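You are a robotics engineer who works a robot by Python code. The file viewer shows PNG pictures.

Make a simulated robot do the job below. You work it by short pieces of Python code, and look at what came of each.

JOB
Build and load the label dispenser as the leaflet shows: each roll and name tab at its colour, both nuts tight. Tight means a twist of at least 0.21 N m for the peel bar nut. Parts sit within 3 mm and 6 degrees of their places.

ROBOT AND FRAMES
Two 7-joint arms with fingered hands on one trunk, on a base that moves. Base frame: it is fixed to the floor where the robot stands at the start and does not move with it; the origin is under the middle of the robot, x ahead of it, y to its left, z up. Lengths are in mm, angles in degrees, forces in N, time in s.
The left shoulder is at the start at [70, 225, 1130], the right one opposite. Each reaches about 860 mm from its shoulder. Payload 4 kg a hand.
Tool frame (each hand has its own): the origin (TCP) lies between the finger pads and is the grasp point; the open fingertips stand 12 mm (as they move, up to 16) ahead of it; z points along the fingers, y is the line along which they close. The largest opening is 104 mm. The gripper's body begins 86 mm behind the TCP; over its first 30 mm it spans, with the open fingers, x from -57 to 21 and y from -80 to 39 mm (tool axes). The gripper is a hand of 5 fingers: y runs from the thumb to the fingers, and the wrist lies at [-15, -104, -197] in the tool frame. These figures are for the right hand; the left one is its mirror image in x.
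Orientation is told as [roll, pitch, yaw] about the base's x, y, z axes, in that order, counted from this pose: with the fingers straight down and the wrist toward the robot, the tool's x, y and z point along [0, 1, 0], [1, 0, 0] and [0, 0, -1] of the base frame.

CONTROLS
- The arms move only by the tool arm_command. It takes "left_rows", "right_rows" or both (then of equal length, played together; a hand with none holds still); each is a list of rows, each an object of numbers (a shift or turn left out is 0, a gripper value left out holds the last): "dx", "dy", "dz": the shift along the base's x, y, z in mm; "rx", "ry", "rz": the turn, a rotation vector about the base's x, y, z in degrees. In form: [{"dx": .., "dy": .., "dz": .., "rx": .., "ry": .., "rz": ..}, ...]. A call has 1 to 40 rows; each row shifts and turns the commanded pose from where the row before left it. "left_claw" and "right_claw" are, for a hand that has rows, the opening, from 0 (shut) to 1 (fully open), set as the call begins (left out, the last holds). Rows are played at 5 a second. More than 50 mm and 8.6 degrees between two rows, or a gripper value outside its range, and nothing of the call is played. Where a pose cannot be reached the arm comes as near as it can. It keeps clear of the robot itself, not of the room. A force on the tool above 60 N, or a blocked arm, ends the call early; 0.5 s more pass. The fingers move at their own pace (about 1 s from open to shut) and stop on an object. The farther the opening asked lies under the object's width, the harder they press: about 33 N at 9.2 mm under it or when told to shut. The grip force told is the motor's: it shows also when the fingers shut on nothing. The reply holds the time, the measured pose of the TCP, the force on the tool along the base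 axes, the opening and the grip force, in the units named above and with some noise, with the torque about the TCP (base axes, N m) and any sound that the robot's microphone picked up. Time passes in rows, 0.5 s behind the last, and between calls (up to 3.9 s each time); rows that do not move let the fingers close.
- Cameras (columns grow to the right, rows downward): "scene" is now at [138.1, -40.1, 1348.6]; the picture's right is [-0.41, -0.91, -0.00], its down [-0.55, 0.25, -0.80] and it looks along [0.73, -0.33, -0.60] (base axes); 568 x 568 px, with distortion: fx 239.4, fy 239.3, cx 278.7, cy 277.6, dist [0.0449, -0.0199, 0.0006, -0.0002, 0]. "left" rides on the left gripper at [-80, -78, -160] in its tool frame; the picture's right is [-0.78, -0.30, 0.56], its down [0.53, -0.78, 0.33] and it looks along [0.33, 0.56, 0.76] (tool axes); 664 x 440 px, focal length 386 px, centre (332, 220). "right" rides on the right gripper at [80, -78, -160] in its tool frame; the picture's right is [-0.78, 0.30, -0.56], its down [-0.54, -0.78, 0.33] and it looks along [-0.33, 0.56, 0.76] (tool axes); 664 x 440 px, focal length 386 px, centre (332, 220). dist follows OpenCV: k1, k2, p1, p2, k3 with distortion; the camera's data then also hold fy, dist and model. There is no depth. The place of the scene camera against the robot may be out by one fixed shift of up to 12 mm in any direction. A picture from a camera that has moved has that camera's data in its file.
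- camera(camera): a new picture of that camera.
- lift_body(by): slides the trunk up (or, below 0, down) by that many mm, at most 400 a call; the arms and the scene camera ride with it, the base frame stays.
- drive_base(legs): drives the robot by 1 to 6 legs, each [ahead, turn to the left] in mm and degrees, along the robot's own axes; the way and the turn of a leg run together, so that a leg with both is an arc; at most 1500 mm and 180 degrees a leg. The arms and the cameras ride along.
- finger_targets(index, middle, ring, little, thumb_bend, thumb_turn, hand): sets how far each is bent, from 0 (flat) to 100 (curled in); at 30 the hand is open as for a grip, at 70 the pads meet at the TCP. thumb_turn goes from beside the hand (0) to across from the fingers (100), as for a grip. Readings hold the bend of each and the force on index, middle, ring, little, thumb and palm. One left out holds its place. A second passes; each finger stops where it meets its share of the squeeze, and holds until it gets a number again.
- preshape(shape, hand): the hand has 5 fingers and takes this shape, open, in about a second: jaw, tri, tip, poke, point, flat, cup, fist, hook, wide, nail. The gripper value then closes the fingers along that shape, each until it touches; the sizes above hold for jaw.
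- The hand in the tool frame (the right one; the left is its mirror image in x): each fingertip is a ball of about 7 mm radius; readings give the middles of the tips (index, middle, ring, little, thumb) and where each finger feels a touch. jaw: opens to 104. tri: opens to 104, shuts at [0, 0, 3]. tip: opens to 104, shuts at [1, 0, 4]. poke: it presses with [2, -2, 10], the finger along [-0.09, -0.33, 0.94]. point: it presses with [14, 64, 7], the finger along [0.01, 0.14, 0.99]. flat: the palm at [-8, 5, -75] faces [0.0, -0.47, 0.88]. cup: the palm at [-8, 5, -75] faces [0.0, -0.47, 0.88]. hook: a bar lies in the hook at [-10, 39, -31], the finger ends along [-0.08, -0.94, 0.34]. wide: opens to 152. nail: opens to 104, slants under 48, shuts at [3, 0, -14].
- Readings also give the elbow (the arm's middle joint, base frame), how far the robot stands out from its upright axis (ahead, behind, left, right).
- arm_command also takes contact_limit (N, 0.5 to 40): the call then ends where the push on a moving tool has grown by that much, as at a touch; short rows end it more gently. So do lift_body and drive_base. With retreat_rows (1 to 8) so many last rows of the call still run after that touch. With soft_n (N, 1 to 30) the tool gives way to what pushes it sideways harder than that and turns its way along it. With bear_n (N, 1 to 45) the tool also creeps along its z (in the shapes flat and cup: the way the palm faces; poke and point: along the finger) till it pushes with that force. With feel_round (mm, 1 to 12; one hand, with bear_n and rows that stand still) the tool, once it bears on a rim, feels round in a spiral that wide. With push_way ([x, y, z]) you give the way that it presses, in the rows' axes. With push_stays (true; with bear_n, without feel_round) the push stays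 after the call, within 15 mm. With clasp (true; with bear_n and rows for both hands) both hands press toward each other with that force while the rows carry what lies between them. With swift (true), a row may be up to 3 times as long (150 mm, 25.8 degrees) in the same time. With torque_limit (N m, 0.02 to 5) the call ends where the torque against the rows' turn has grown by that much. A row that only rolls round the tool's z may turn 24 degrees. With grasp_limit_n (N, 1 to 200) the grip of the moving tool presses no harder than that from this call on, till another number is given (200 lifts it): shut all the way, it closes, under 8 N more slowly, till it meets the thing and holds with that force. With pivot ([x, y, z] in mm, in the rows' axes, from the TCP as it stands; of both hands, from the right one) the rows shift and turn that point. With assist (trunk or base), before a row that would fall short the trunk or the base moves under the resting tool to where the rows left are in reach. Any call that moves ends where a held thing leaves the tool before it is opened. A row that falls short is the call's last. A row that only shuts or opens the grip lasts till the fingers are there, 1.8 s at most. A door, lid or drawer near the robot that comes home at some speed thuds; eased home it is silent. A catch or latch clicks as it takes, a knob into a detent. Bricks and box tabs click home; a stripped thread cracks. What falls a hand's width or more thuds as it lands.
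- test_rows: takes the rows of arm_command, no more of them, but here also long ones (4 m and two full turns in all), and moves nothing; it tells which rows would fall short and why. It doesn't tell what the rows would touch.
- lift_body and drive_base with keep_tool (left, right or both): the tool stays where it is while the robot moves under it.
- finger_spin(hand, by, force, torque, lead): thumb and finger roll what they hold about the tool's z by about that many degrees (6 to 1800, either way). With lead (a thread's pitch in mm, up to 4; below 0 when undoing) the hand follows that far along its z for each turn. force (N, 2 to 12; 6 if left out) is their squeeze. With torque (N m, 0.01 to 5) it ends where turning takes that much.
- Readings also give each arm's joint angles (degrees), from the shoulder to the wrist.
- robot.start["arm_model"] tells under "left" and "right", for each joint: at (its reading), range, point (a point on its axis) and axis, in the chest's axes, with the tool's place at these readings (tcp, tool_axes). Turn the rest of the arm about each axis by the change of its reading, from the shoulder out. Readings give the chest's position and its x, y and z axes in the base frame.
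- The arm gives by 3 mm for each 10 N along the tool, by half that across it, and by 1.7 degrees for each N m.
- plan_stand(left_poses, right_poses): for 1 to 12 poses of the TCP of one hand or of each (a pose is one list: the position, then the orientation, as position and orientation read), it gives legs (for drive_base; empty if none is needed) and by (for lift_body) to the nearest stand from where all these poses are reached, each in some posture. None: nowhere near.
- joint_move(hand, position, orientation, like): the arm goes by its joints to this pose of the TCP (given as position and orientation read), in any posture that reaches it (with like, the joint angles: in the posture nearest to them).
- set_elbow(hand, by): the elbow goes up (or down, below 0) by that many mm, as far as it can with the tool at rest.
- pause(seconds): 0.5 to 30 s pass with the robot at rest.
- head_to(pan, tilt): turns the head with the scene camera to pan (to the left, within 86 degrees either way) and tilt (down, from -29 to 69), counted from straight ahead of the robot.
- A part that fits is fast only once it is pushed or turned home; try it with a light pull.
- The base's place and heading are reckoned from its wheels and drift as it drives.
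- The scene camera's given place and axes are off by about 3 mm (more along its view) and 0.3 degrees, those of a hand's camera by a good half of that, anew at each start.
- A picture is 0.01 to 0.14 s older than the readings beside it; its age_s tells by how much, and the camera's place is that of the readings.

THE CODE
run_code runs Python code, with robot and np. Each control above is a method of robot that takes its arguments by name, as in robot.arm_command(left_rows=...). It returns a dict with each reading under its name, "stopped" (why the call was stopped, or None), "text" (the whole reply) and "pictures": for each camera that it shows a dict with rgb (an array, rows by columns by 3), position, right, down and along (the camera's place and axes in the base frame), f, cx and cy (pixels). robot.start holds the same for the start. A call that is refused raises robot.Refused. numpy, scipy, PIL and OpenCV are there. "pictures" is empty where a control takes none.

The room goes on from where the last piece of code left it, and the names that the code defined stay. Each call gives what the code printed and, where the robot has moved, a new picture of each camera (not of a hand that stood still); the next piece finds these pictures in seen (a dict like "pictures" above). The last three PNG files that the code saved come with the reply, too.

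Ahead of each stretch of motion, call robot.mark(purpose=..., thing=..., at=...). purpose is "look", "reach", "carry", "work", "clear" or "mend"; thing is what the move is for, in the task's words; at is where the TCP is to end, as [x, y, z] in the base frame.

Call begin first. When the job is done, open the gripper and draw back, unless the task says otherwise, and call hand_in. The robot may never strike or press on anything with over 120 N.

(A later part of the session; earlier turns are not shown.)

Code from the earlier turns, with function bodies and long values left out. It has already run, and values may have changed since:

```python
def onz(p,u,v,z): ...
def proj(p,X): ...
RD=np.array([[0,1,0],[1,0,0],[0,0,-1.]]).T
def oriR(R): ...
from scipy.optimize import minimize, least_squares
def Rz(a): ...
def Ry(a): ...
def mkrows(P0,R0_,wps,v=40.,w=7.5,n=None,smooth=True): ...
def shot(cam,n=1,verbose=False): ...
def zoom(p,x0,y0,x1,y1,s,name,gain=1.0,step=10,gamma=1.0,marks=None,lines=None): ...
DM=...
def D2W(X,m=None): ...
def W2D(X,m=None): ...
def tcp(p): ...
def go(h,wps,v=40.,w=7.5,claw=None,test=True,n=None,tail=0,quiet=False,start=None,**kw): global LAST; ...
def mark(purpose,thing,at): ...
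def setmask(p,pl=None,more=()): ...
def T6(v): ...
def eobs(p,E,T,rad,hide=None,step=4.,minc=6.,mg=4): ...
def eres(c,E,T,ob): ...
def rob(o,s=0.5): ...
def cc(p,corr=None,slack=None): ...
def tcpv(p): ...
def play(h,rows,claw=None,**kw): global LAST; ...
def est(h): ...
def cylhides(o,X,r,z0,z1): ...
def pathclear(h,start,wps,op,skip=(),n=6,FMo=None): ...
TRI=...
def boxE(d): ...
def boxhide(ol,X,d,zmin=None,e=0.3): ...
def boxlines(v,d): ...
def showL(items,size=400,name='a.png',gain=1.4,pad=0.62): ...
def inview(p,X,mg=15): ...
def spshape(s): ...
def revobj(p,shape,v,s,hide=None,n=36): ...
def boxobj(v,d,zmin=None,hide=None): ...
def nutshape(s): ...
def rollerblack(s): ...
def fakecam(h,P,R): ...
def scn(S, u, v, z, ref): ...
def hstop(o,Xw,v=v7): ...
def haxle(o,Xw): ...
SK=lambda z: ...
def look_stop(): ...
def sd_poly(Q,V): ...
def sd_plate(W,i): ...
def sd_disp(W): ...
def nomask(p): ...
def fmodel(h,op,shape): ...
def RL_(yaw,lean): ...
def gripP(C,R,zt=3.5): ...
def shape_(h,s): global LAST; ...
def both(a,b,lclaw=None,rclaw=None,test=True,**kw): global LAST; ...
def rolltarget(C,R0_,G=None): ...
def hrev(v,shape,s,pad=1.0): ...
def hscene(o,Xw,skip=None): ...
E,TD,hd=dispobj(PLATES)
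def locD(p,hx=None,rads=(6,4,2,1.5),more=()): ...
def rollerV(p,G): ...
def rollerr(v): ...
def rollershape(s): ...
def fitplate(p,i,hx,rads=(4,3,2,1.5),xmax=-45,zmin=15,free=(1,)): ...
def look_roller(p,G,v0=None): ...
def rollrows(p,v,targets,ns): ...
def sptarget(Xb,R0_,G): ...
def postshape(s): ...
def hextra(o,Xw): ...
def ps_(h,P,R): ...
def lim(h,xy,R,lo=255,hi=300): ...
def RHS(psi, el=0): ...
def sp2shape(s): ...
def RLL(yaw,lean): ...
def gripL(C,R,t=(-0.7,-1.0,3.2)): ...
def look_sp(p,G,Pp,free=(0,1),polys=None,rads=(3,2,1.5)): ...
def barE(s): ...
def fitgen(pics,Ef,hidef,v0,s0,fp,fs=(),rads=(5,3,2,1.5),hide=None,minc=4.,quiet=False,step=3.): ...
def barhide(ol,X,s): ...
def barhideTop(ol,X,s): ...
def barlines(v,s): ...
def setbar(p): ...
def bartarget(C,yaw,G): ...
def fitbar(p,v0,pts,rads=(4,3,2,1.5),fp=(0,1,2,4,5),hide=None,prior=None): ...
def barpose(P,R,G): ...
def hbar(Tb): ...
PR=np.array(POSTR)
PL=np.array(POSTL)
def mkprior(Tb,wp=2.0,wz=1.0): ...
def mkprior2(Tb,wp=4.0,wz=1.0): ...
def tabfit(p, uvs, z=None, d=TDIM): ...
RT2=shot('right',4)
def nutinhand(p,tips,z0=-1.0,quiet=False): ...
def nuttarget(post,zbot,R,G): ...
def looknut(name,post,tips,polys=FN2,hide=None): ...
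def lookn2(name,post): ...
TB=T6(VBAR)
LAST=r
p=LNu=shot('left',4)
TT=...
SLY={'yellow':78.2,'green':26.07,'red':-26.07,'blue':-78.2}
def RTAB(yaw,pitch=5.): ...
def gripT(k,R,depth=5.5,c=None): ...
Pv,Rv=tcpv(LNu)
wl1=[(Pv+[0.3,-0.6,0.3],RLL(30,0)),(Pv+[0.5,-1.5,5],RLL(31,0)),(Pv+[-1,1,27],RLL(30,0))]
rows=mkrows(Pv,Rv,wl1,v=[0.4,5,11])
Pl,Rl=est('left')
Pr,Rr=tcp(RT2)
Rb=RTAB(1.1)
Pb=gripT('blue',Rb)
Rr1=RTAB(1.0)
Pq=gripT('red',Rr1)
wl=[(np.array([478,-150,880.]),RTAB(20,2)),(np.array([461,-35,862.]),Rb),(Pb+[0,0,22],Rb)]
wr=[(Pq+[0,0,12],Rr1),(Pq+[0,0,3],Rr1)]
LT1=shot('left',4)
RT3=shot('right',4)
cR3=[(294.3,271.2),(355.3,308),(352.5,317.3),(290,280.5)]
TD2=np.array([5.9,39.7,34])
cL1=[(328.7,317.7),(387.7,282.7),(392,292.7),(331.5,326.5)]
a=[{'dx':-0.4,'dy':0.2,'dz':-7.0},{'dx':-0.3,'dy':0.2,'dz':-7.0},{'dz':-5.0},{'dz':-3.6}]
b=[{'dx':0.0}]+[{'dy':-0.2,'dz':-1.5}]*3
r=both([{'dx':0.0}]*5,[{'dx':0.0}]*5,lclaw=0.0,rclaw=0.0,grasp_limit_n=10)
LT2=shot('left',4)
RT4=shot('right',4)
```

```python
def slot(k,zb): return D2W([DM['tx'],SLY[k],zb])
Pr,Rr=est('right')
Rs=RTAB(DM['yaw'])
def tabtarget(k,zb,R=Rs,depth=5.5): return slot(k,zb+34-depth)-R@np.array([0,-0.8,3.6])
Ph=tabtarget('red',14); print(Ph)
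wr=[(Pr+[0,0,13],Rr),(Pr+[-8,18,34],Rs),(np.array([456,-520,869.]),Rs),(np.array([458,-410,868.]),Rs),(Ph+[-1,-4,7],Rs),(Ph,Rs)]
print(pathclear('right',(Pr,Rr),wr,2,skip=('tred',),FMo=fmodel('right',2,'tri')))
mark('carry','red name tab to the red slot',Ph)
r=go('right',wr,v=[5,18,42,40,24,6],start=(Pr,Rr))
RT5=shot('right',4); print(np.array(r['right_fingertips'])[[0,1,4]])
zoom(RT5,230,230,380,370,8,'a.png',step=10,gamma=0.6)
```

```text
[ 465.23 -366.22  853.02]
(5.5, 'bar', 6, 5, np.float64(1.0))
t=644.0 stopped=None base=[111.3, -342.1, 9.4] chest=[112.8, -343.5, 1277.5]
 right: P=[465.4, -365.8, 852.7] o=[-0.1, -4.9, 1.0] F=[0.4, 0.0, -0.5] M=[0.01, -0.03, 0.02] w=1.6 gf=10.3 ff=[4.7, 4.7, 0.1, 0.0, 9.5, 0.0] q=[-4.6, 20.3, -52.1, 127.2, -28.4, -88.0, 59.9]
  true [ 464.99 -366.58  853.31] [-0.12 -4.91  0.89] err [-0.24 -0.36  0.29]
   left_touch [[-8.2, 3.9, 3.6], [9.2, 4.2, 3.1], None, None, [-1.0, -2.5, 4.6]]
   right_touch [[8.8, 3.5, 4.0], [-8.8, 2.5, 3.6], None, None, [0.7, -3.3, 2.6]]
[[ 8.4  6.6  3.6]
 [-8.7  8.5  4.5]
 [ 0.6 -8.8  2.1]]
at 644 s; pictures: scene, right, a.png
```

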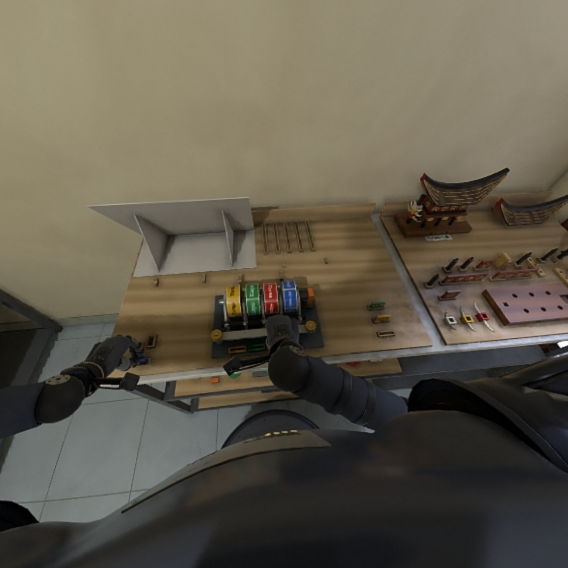

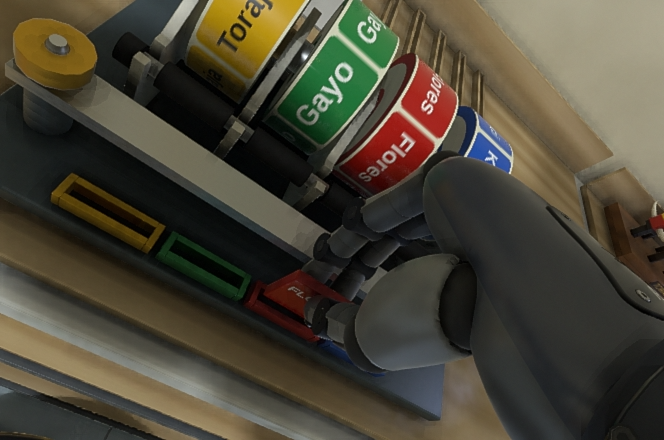

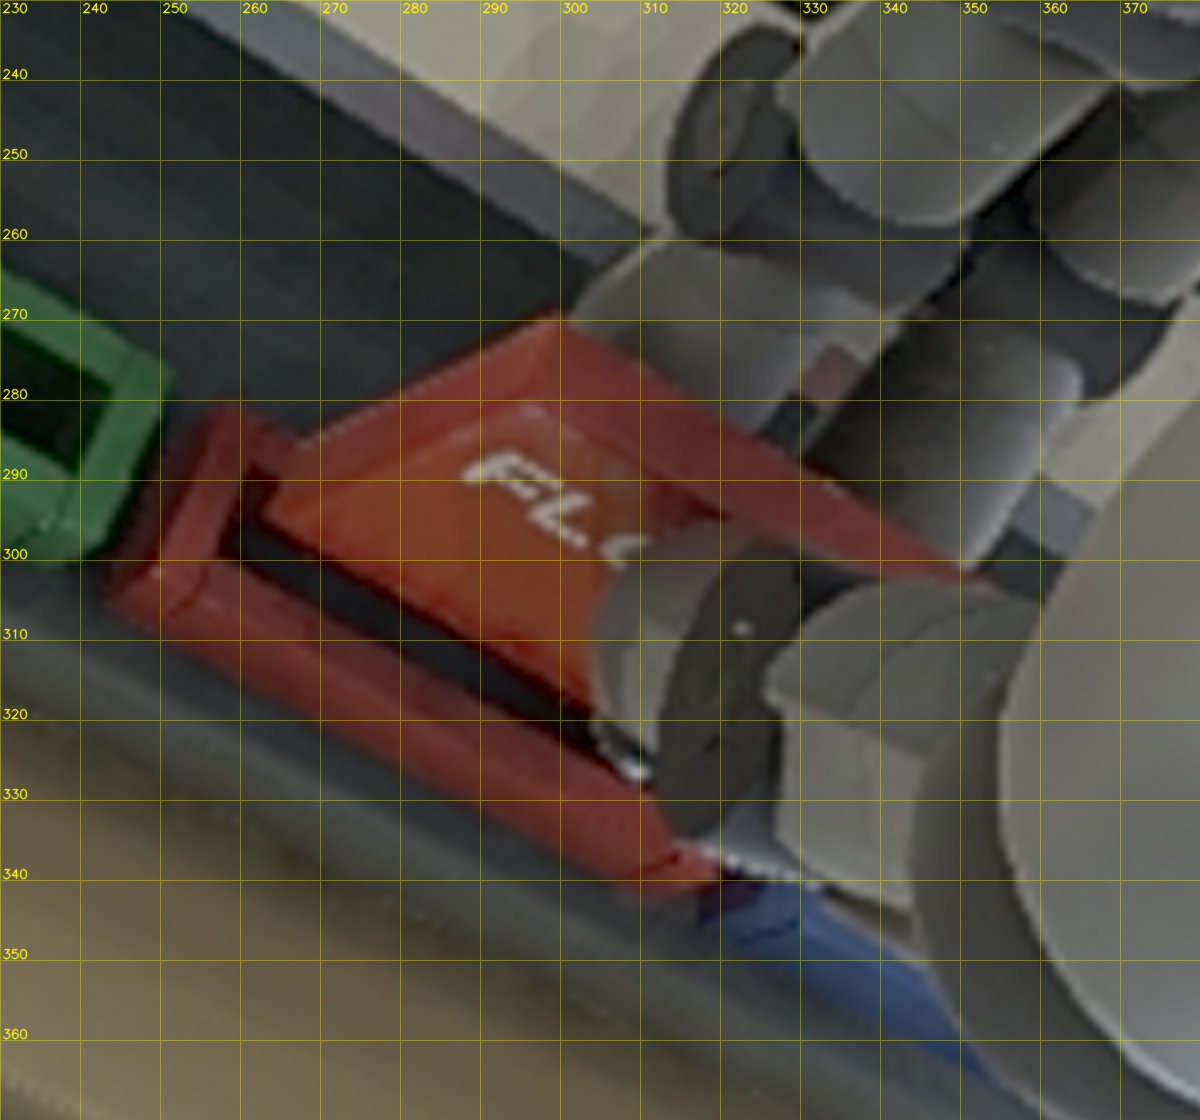

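```python
TH=34.0
FRT=[[(312,232),(420,200),(420,300),(358,306),(300,268)],[(303,305),(315,294),(360,303),(360,350),(312,337),(303,322)]]
TABPR=[(259,296),(264,283),(299,265),(360,300),(312,330)]
def mir(q): return [(664-x,y) for x,y in q]
def hnuts(o,Xw):
    h=np.zeros(len(Xw),bool)
    for c in (PL,PR):
        h|=cylhides(o-c,Xw-c,15,-19,-2)|cylhides(o-c,Xw-c,11,-54,-26)
    return h
HB=hbar(TB); HX=lambda o,Xw:HB(o,Xw)|hnuts(o,Xw)
def regtab(p,more=()):
    polys=FRT+[TABPR]
    if p['cam']=='left': polys=[mir(q) for q in polys]
    setmask(p,TRI,polys+list(more)); locD(p,HX,rads=(7,5,3,2,1.5))
    setmask(p,TRI,[mir(q) for q in FRT] if p['cam']=='left' else FRT)
    return tcpv(p)
def tabpose(p,corners,ymid,h=None,yawprior=0.0,edges=True):
    """corners on the camera's side: top-back, top-front, bottom-front, bottom-back. pose origin = bottom centre"""
    c=cc(p); P,R=tcpv(p); s=1 if p['cam']=='right' else -1; hh=h or TH
    def pts(hh): return np.array([[2.95,s*19.85,hh],[-2.95,s*19.85,hh],[-2.95,s*19.85,0],[2.95,s*19.85,0]])
    x0=np.r_[P+R@np.array([0,ymid,3.6])-[0,0,hh-5.5],0,0,oriR(R)[2]]
    def base(x):
        T=T6(x); X=pts(hh)@T[1].T+T[0]; pin=T[1].T@(P+R@np.array([0,ymid,3.6])-T[0])
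        return np.r_[((proj(c,X)-np.array(corners))*1.0).ravel(),pin[0]*5,(x[5]-oriR(R)[2])*0.2,x[3]*0.1,x[4]*0.05]
    x=least_squares(base,x0).x; d=np.array([5.9,39.7,hh]); E_=boxE(d)
    if edges:
        for rad in (2,1.5):
            T=T6(x); ob=eobs(p,E_,T,rad,lambda o,Xw,X:boxhide((o-T[0])@T[1],X,d,None),step=1.5,minc=3,mg=2)
            x=least_squares(lambda x:np.r_[base(x),rob(eres(c,E_,T6(x),ob),0.5)],x).x
    T=T6(x); pin=T[1].T@(P+R@np.array([0,ymid,3.6])-T[0])
    print('tab',x,'pinch in tab',pin,'res',base(x)[:8].round(1)); return x
Pv,Rv=regtab(RT5); print(Pv,oriR(Rv))
CR=[(299.7,268.7),(295.3,279.5),(262.8,294.2),(266,285.7)]
for h in (33,34,35):
    x=tabpose(RT5,CR,-0.6,h); print('   bottom in D',W2D(x[:3])-[DM['tx'],SLY['red'],0])
x=tabpose(RT5,CR,-0.6,34)
c=cc(RT5); L=list(E@TD[1].T+TD[0]); L=[l for l in L if ((np.atleast_2d(l)-c['position'])@c['along']>30).all()]
zoom(c,230,230,380,370,8,'a.png',step=0,gamma=0.6,lines=L+boxlines(x,[5.9,39.7,34]))
```

```text
right n 531 med 0.31 slack [-0.05 -0.61 -0.47  0.02 -0.14  0.18]
[ 465.04 -365.57  853.56] [ 0.1  -4.91  0.8 ]
tab [ 465.49 -365.86  820.96    2.25   -1.44    2.12] pinch in tab [ 0.    1.45 28.94] res [-0.3  0.6  0.4  0.3  0.1  0.9  0.8 -0.1]
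   bottom in D [ 0.75  0.36 14.09]
tab [ 465.9  -366.16  820.16    1.69   -2.18    1.91] pinch in tab [ 0.    1.5  29.75] res [-0.2  0.6  0.4  0.3  0.1  0.9  0.8 -0.1]
   bottom in D [ 1.16  0.06 13.3 ]
tab [ 466.3  -366.44  819.42    1.13   -2.86    1.8 ] pinch in tab [ 0.01  1.52 30.51] res [-0.2  0.6  0.3  0.3 -0.   0.9  0.7 -0.1]
   bottom in D [ 1.55 -0.24 12.56]
tab [ 465.9  -366.16  820.16    1.69   -2.18    1.91] pinch in tab [ 0.    1.5  29.75] res [-0.2  0.6  0.4  0.3  0.1  0.9  0.8 -0.1]
at 644 s; pictures: a.png
```

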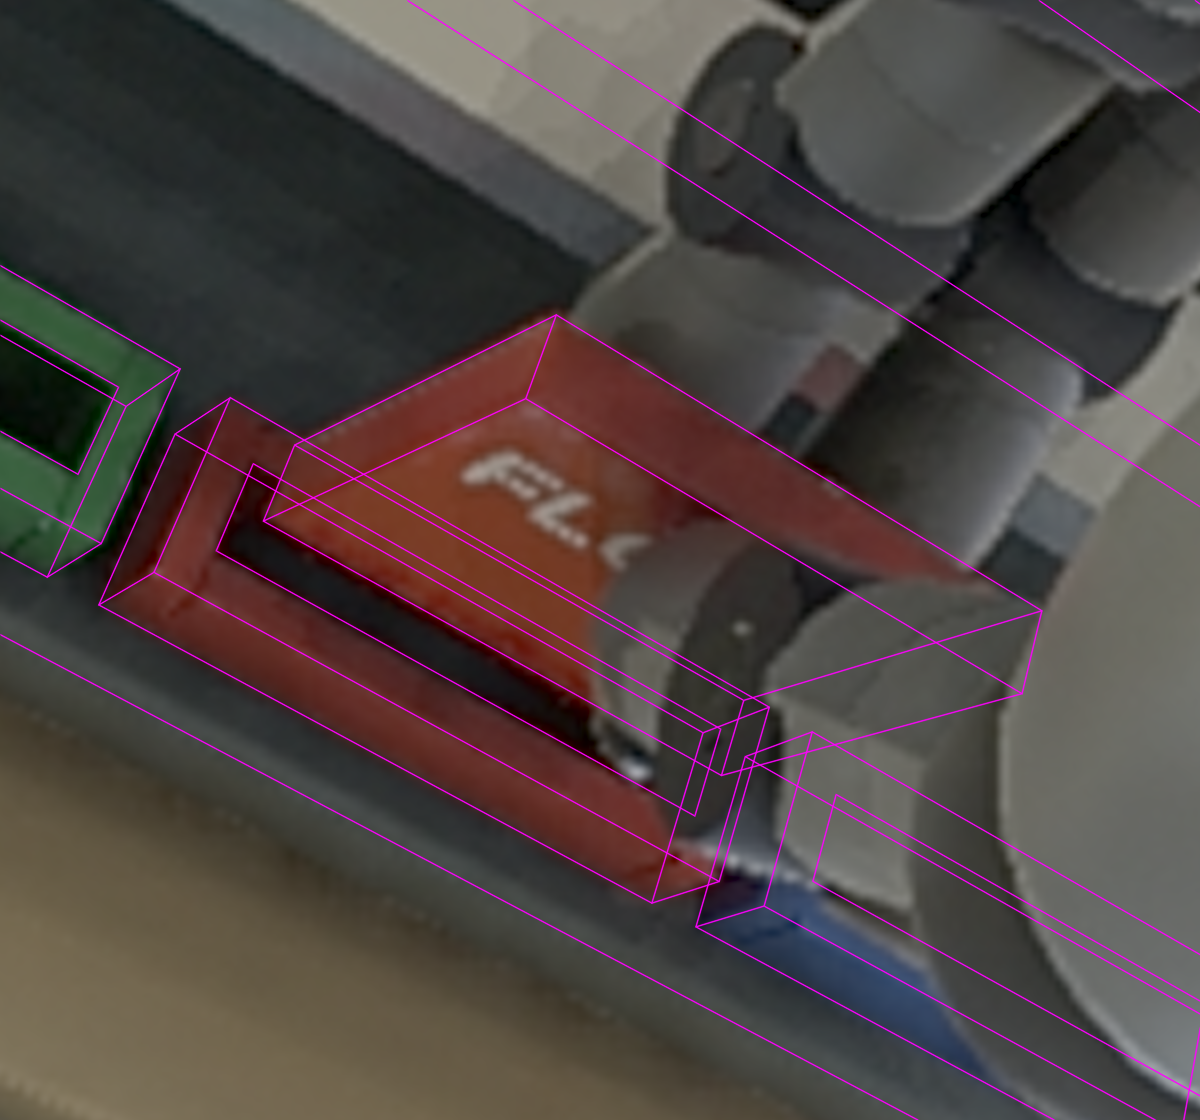

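```python
rows=[{'dx':-0.7,'dy':-0.35,'dz':-2.0}]+[{'dz':-1.3}]*6
r=play('right',rows,contact_limit=1.5)
RT6=shot('right',4); print(np.array(r['right_fingertips'])[[0,1,4]])
Pv,Rv=regtab(RT6); print(Pv,oriR(Rv))
c=cc(RT6)
zoom(c,240,250,340,345,12,'a.png',step=10,gamma=0.6)
```

```text
t=645.7 stopped=None base=[111.3, -342.1, 9.4] chest=[112.8, -343.5, 1277.5]
 right: P=[465.3, -365.7, 844.0] o=[0.0, -4.9, 1.0] F=[-0.5, -0.4, -0.1] M=[0.0, 0.0, 0.0] w=1.7 gf=10.2 ff=[5.3, 5.0, 0.0, 0.0, 10.2, 0.0] q=[-5.2, 20.7, -52.1, 125.8, -28.7, -86.2, 60.9]
   left_touch : [[-7.8, 4.3, 4.4], [8.5, 4.6, 2.9], None, None, [-0.5, -1.7, 3.5]]
   right_touch : [[8.8, 1.7, 3.9], [-9.8, 1.3, 3.6], None, None, [-0.2, -3.3, 3.7]]
[[ 8.4  6.6  3.6]
 [-9.9  6.7  4.1]
 [ 0.6 -8.8  2.1]]
right n 394 med 0.34 slack [-0.87 -0.66 -0.57 -0.08 -0.1   0.07]
[ 463.49 -365.77  842.96] [ 0.   -4.95  0.79]
at 646 s; pictures: scene, right, a.png
```

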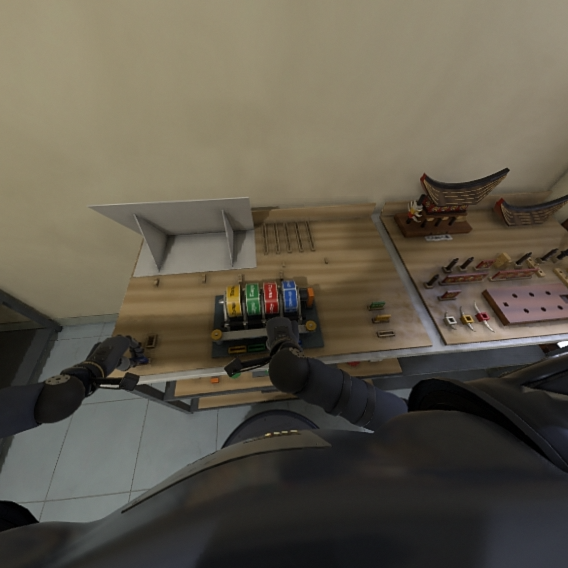

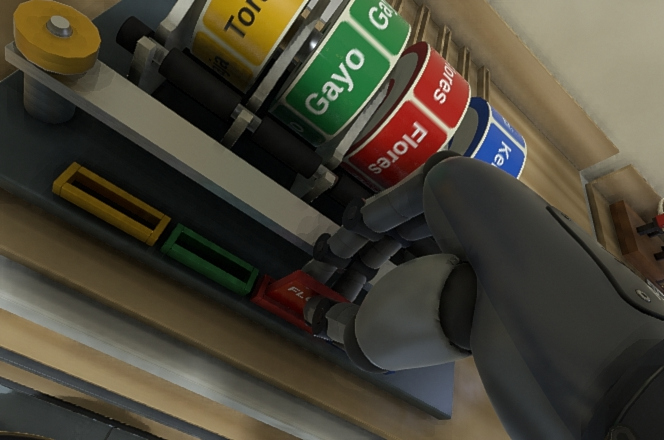

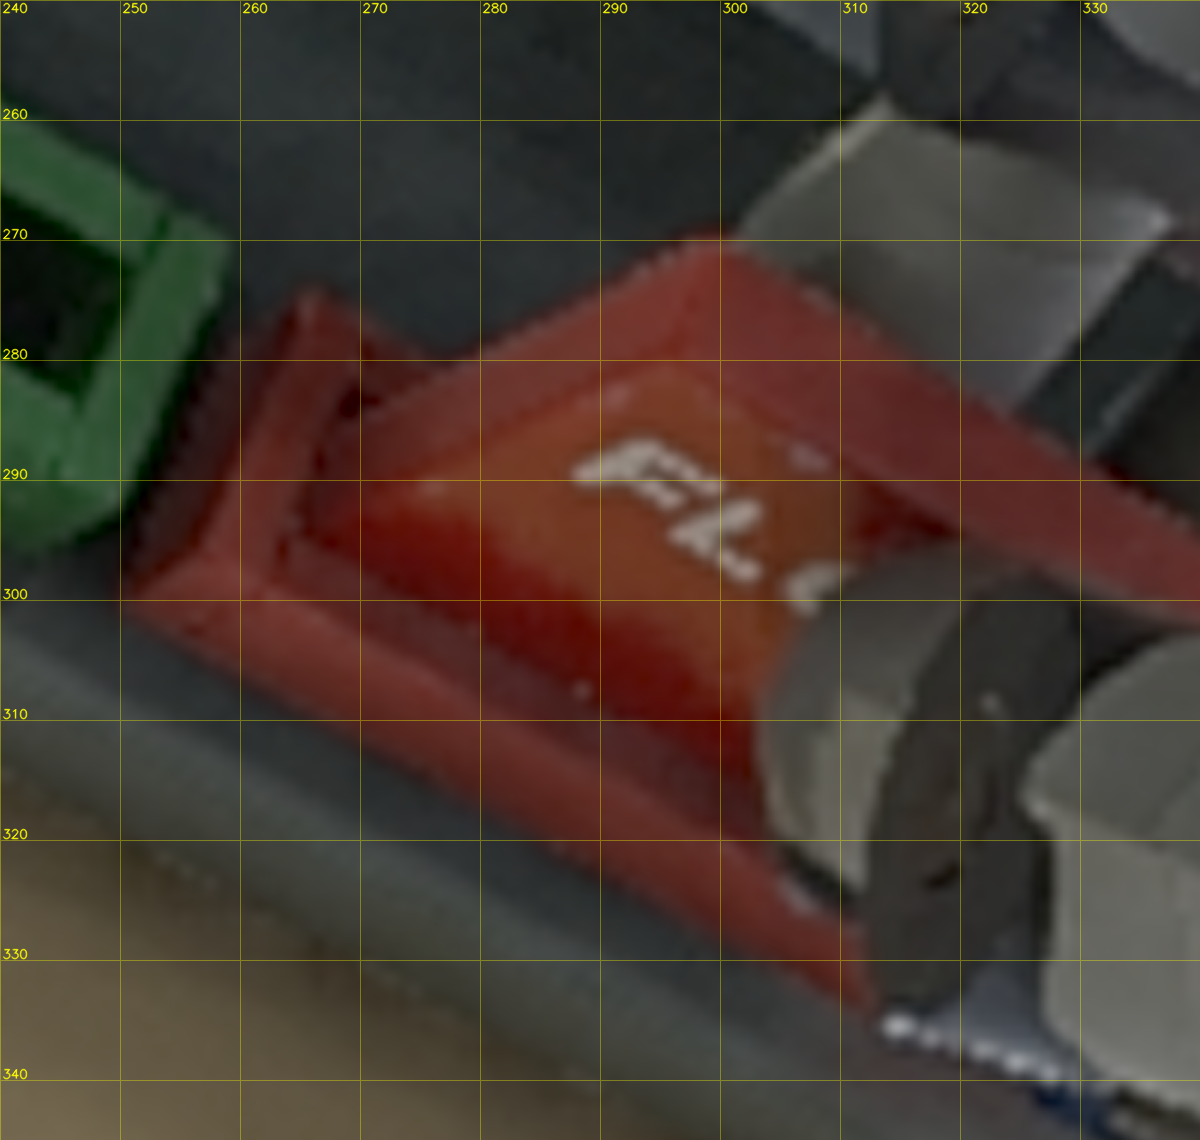

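```python
r=play('right',[{'dz':-1.3}]*6,contact_limit=2.5)
RT7=shot('right',4); print(np.array(r['right_fingertips'])[[0,1,4]])
Pv,Rv=regtab(RT7); print(Pv,oriR(Rv))
c=cc(RT7)
zoom(c,240,230,360,345,10,'a.png',step=10,gamma=0.6)
```

```text
t=647.0 stopped=stopped in row 4 (right hand): the force on the tool changed by as much as was asked; the commanded pose now lies on the row's line, as far along as the tool got base=[111.3, -342.1, 9.4] chest=[112.6, -343.5, 1277.5]
 right: P=[463.4, -365.3, 842.9] o=[-0.1, -5.0, 1.0] F=[0.4, 0.2, 3.2] M=[0.02, -0.13, -0.01] w=2.1 gf=9.6 ff=[5.2, 5.4, 0.1, 0.0, 10.2, 0.1] q=[-5.3, 20.6, -52.2, 125.5, -29.0, -85.9, 61.0]
   left_touch : [[-8.8, 3.6, 3.5], [9.1, 4.3, 3.2], None, None, [-0.3, -2.2, 2.6]]
   right_touch : [[9.2, 2.1, 3.7], [-10.8, 1.8, 3.8], None, None, [0.5, -3.7, 2.8]]
   stopped in row 4 (right hand) : the force on the tool changed by as much as was asked; the commanded pose now lies on the row's line, as far along as the tool got
[[ 8.4  6.6  3.6]
 [-9.9  6.7  4.1]
 [ 0.6 -8.8  2.1]]
right n 450 med 0.32 slack [-1.25 -1.21 -0.21 -0.09 -0.14  0.08]
[ 464.28 -365.22  841.5 ] [ 0.02 -4.97  0.8 ]
at 647 s; pictures: scene, a.png
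```

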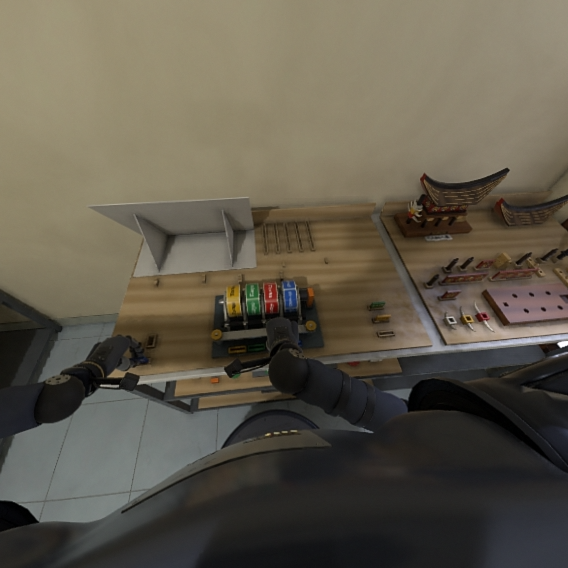

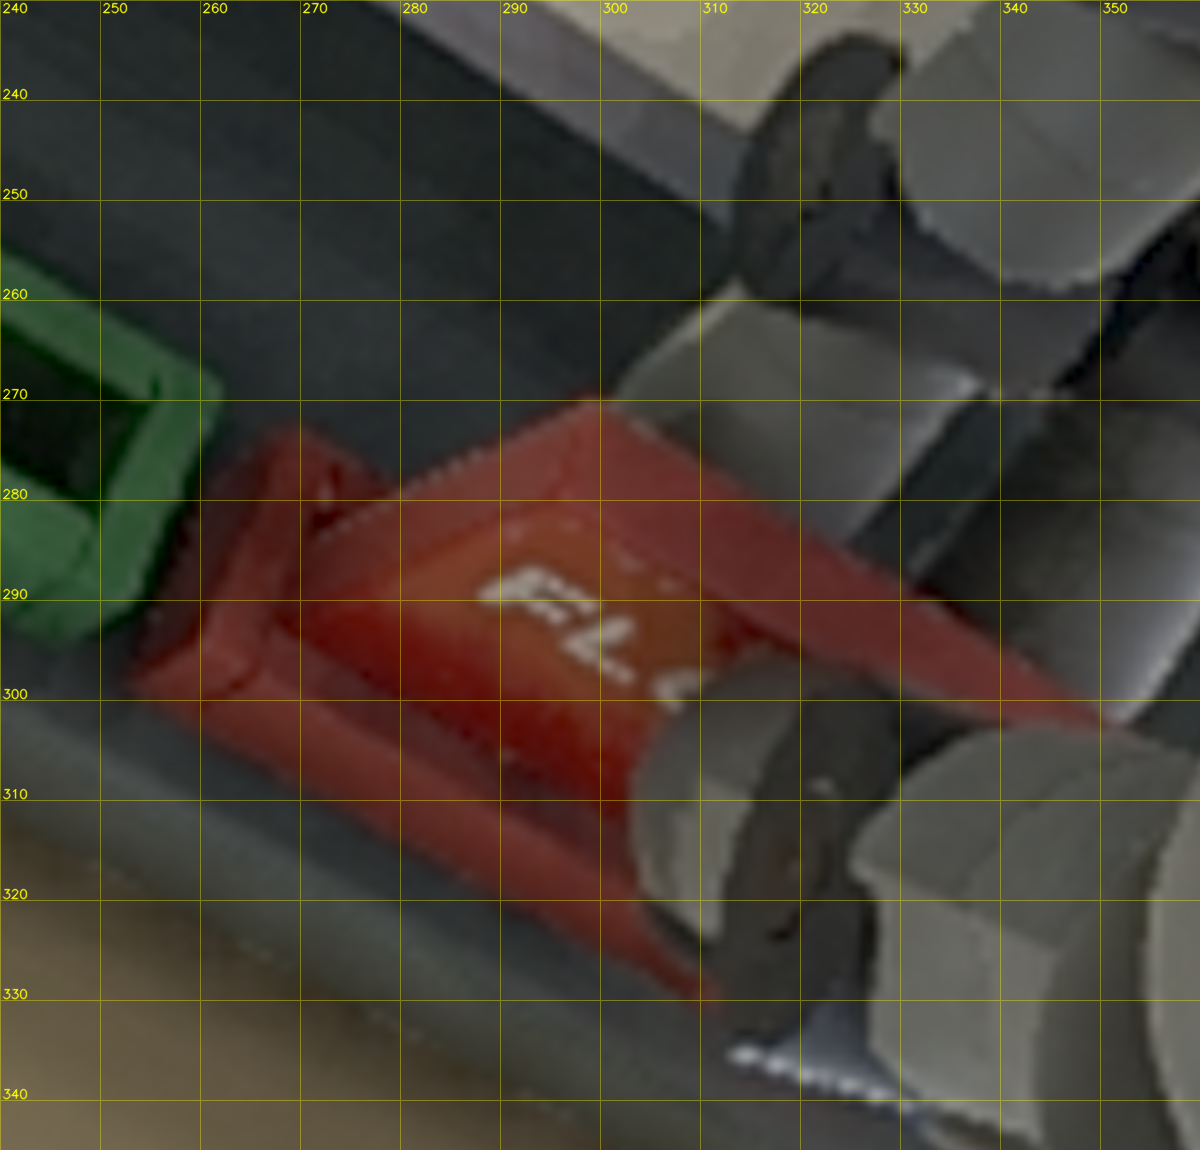

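```python
mark('clear','red name tab',Pv+[-3,0,24])
rows=[{'dx':-0.6,'dz':1.0},{'dx':-0.6,'dz':0.5},{'dx':-0.2,'dz':0.5},{'dz':4.0},{'dz':8.0},{'dz':9.0}]
r=play('right',rows,claw=0.12)
RT8=shot('right',4)
Pv,Rv=regtab(RT8,[[(240,290),(280,260),(350,300),(320,350)]]); print(Pv,oriR(Rv))
c=cc(RT8)
vs=np.r_[slot('red',0),0,0,DM['yaw']]
zoom(c,220,240,360,355,9,'a.png',step=10,gamma=0.6,lines=boxlines(vs,[5.9,39.7,34]))
zoom(c,220,240,360,355,9,'b.png',step=10,gamma=0.6)
```

```text
t=648.5 stopped=None base=[111.3, -342.1, 9.4] chest=[112.7, -343.5, 1277.5]
 right: P=[462.8, -366.4, 865.1] o=[0.0, -4.9, 1.0] F=[0.6, -0.1, -0.2] M=[-0.03, 0.02, 0.02] w=11.6 gf=0.1 ff=[0.0, 0.0, 0.0, 0.0, 0.1, 0.0] q=[-4.8, 19.8, -51.8, 129.2, -28.6, -89.8, 58.3]
   left_touch : [[-7.8, 2.4, 3.8], [8.8, 2.5, 3.5], None, None, [0.2, -2.9, 3.0]]
right n 537 med 0.3 slack [-1.14 -0.51 -1.57 -0.01 -0.21  0.17]
[ 462.39 -365.72  864.9 ] [ 0.13 -4.91  0.81]
at 649 s; pictures: scene, right, a.png, b.png
```

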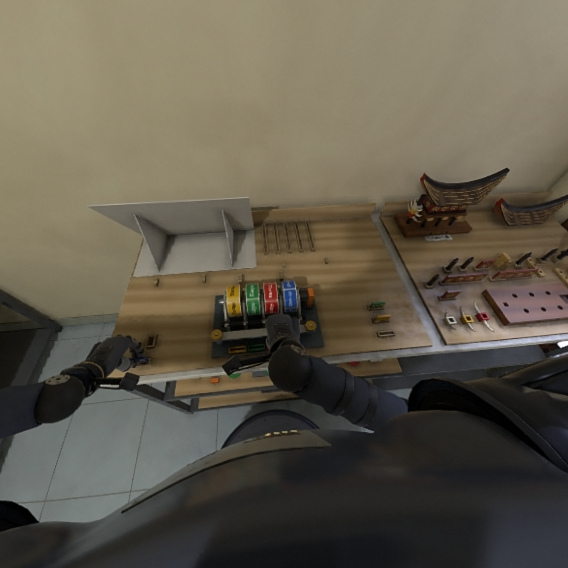

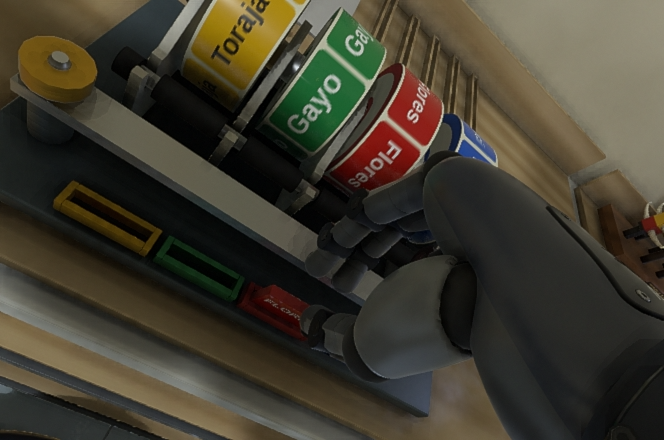

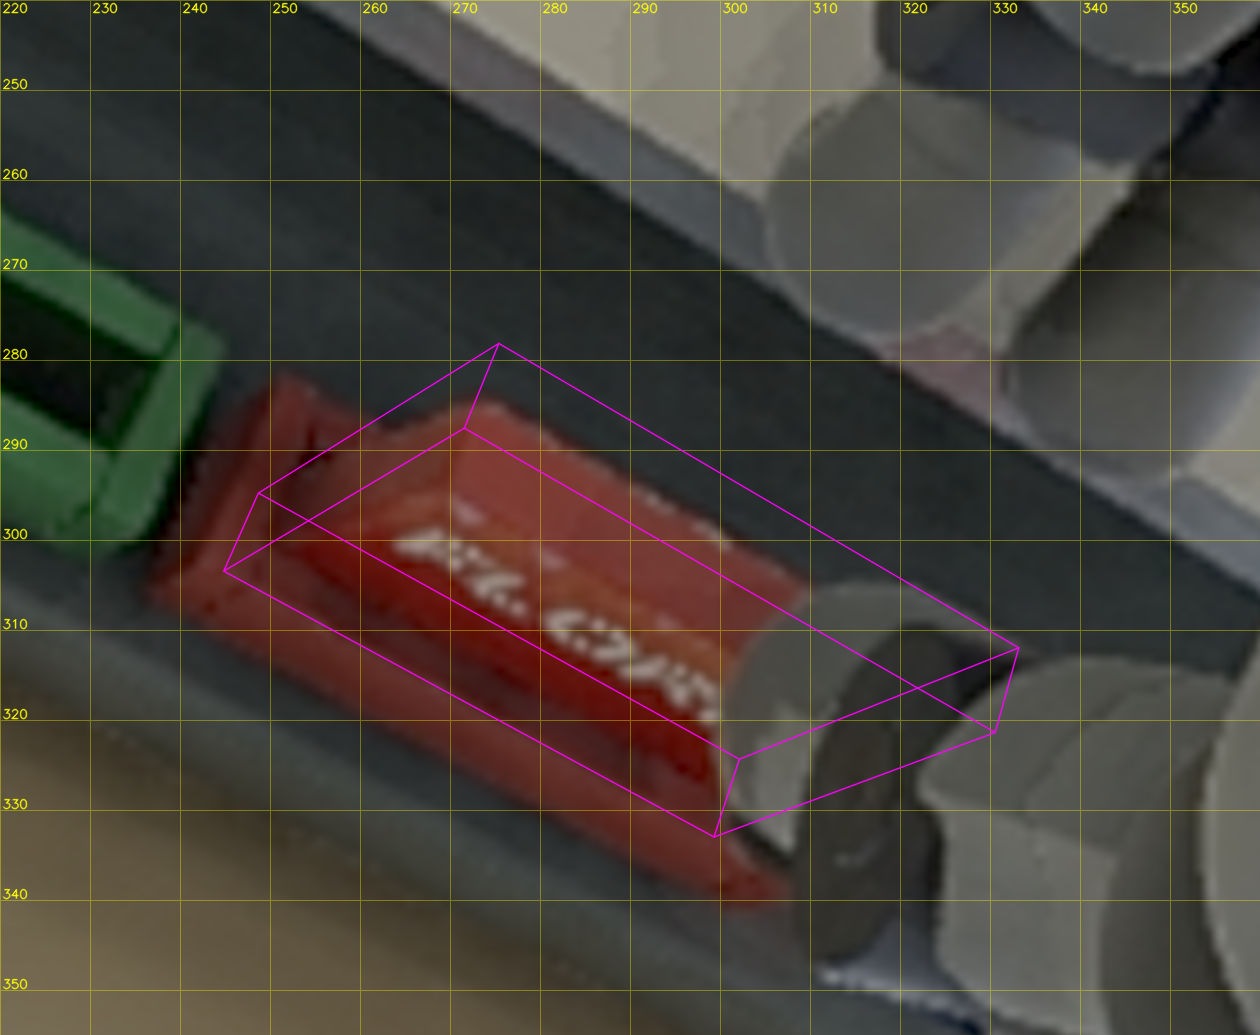

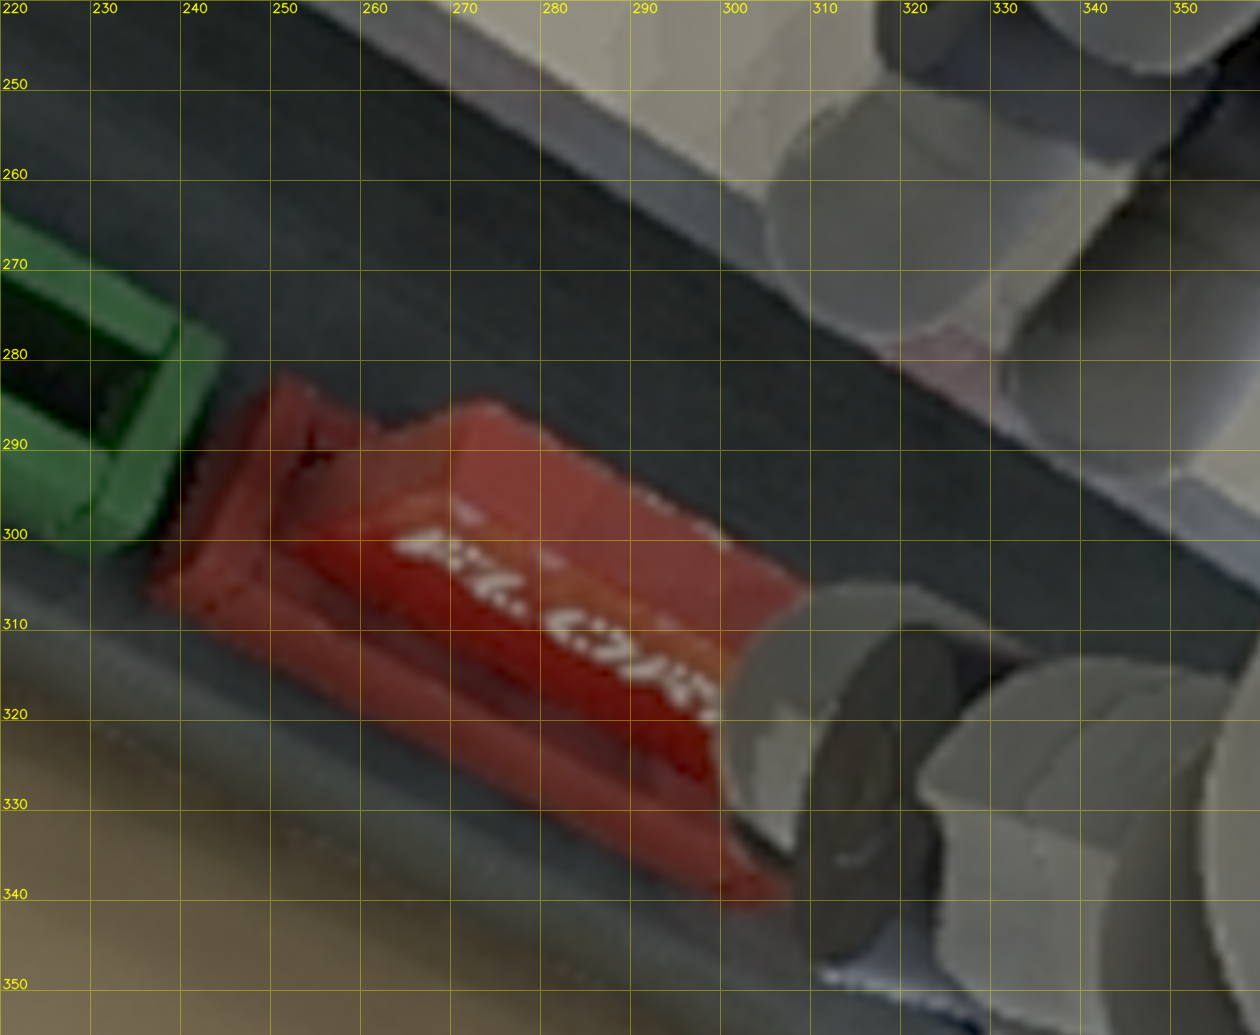

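```python
L=list(E@TD[1].T+TD[0]); L=[l for l in L if ((np.atleast_2d(l)-c['position'])@c['along']>30).all()]
zoom(c,200,255,330,350,10,'a.png',step=10,gamma=0.5,lines=L)
zoom(c,230,270,320,345,14,'b.png',step=5,gamma=0.5)
for z in (836,839,841,843,845): print(z,W2D(onz(c,273.3,284,z))-[DM['tx']+2.95,SLY['red']+19.85,0], W2D(onz(c,269.7,294,z))-[DM['tx']-2.95,SLY['red']+19.85,0])
S28=shot('scene',4); zoom(S28,210,300,330,370,10,'c.png',step=0,gamma=0.7)
```

```text
836 [-1.07 -1.84 29.14] [-1.33 -2.08 29.14]
839 [-2.65 -0.81 32.14] [-2.81 -1.05 32.14]
841 [-3.7  -0.12 34.14] [-3.8  -0.36 34.14]
843 [-4.75  0.56 36.14] [-4.78  0.33 36.14]
845 [-5.8   1.25 38.14] [-5.77  1.02 38.14]
at 649 s; pictures: a.png, b.png, c.png
```

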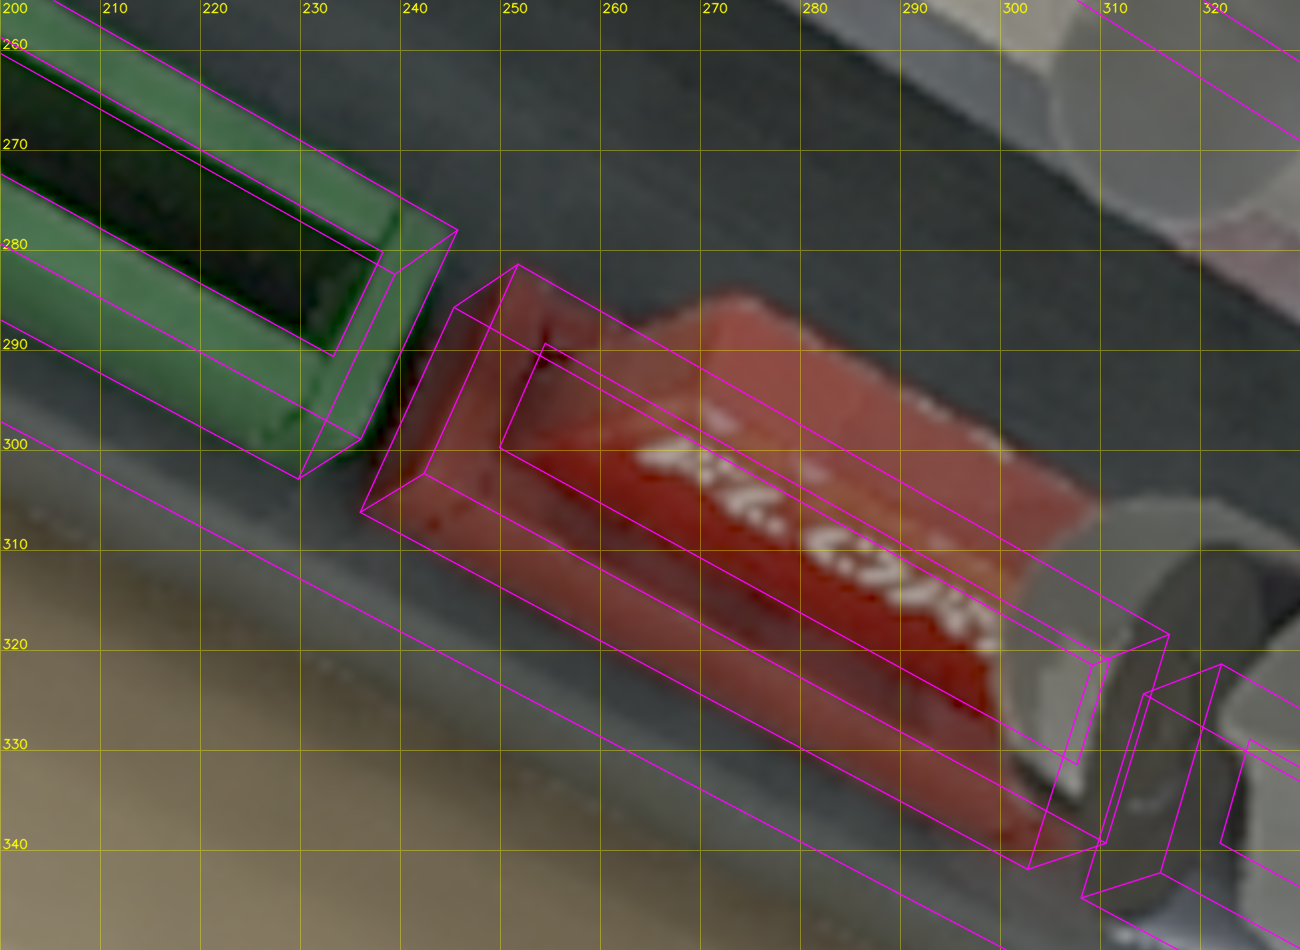

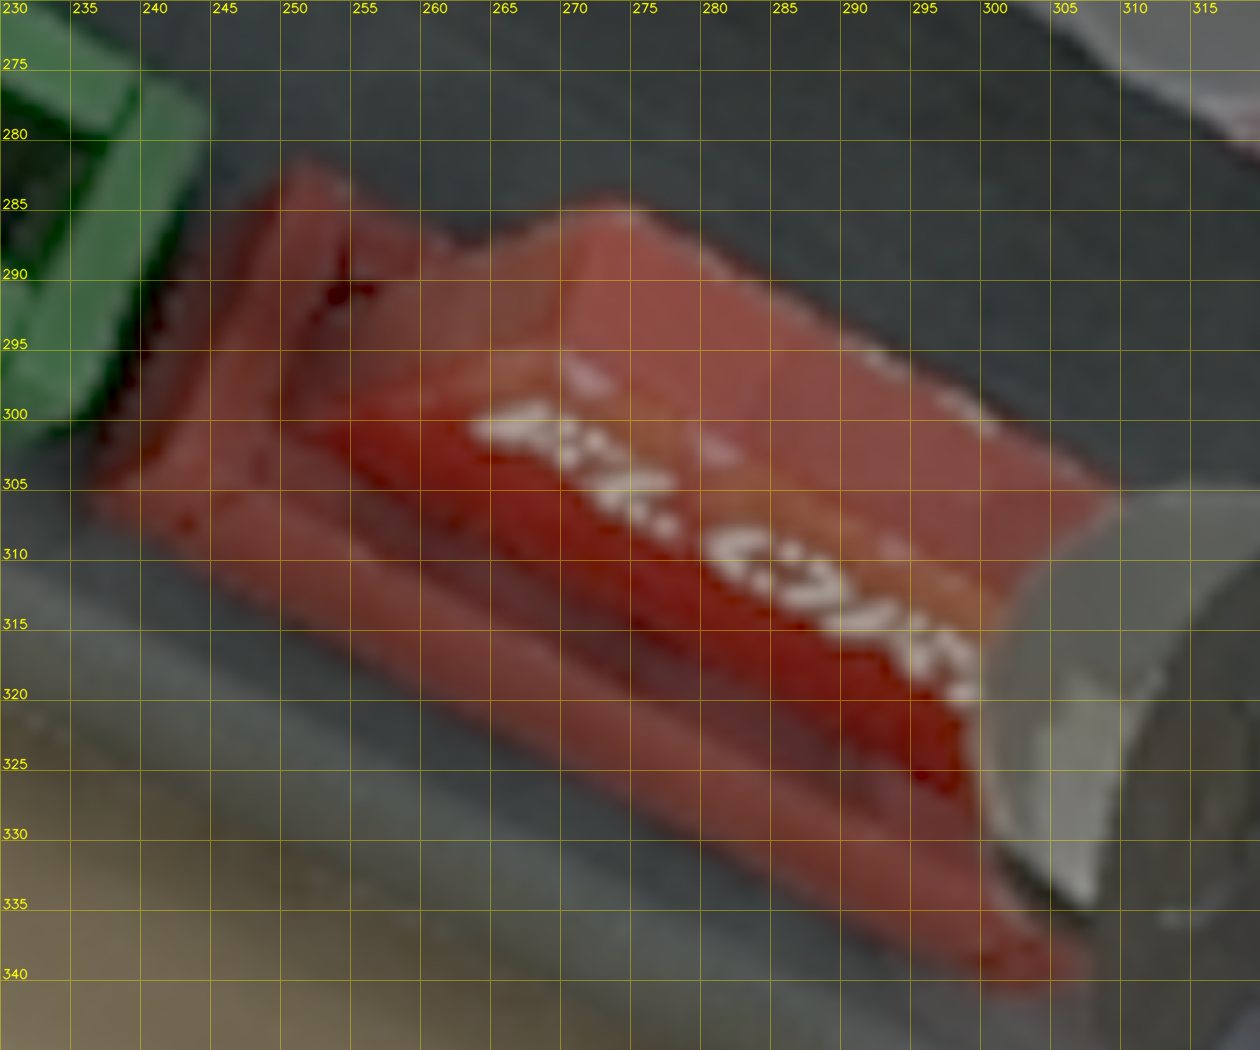

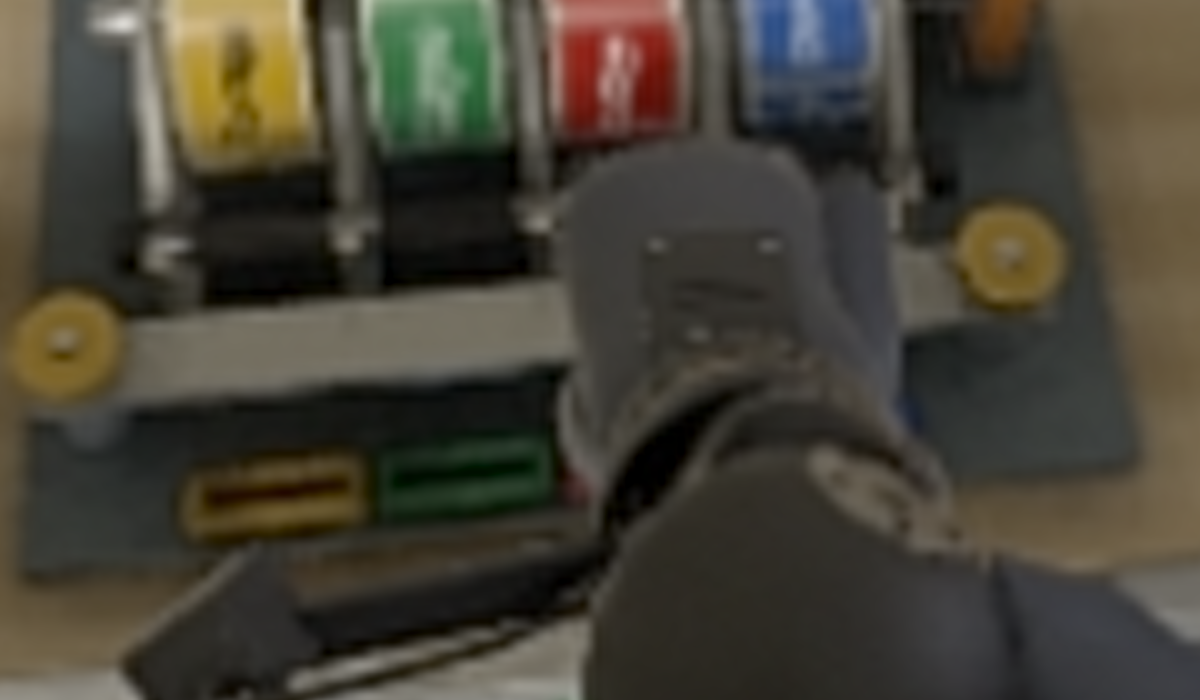

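```python
Pv,Rv=tcpv(RT8); print(W2D(Pv), np.array(LAST['right_fingertips'])[[0,1,4]])
yD=SLY['red']
def Dp(x,y,z): return D2W([x,y,z-DM['z']])
wr=[(Dp(-149,yD,857),Rv),(Dp(-155.5,yD,850),Rv),(Dp(-155.5,yD,844),Rv)]
mark('mend','red name tab upright',Dp(-149,yD,844))
r=go('right',wr,v=[12,6,4],start=(Pv,Rv),contact_limit=3)
RT9=shot('right',4); Pv,Rv=regtab(RT9,[[(260,260),(290,215),(380,260),(340,320)]]); print(W2D(Pv)+[0,0,DM['z']],oriR(Rv))
c=cc(RT9); print(W2D(np.array(r['right_fingertips'])[[0,1]]@Rv.T+Pv))
zoom(c,250,200,390,320,9,'a.png',step=10,gamma=0.6,lines=boxlines(vs,[5.9,39.7,34]))
```

```text
[-125.69  -25.52   58.04] [[  9.2  13.1   4.4]
 [ -7.7  12.2   3.2]
 [  0.  -13.3   3.2]]
t=650.8 stopped=None base=[111.3, -342.1, 9.4] chest=[112.7, -343.5, 1277.5]
 right: P=[433.5, -368.0, 844.4] o=[-0.1, -4.9, 1.0] F=[0.8, -0.5, 0.0] M=[0.01, 0.02, 0.02] w=11.6 gf=0.0 ff=[0.0, 0.0, 0.0, 0.0, 0.0, 0.0] q=[-9.5, 21.1, -54.6, 128.3, -33.6, -86.8, 62.2]
  true [ 434.39 -368.22  843.32] [-0.15 -5.02  0.96] err [ 1.8  -1.48 -0.68]
   left_touch [[-8.0, 3.4, 4.1], [8.8, 3.3, 3.2], None, None, [-0.2, -3.4, 3.3]]
right n 436 med 0.3 slack [-0.79 -0.25 -1.28 -0.19 -0.09  0.19]
[-155.18  -26.38  843.47] [-0.01 -4.89  0.73]
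[[-141.72  -17.22   33.34]
 [-142.78  -34.12   34.46]]
at 651 s; pictures: scene, right, a.png
```

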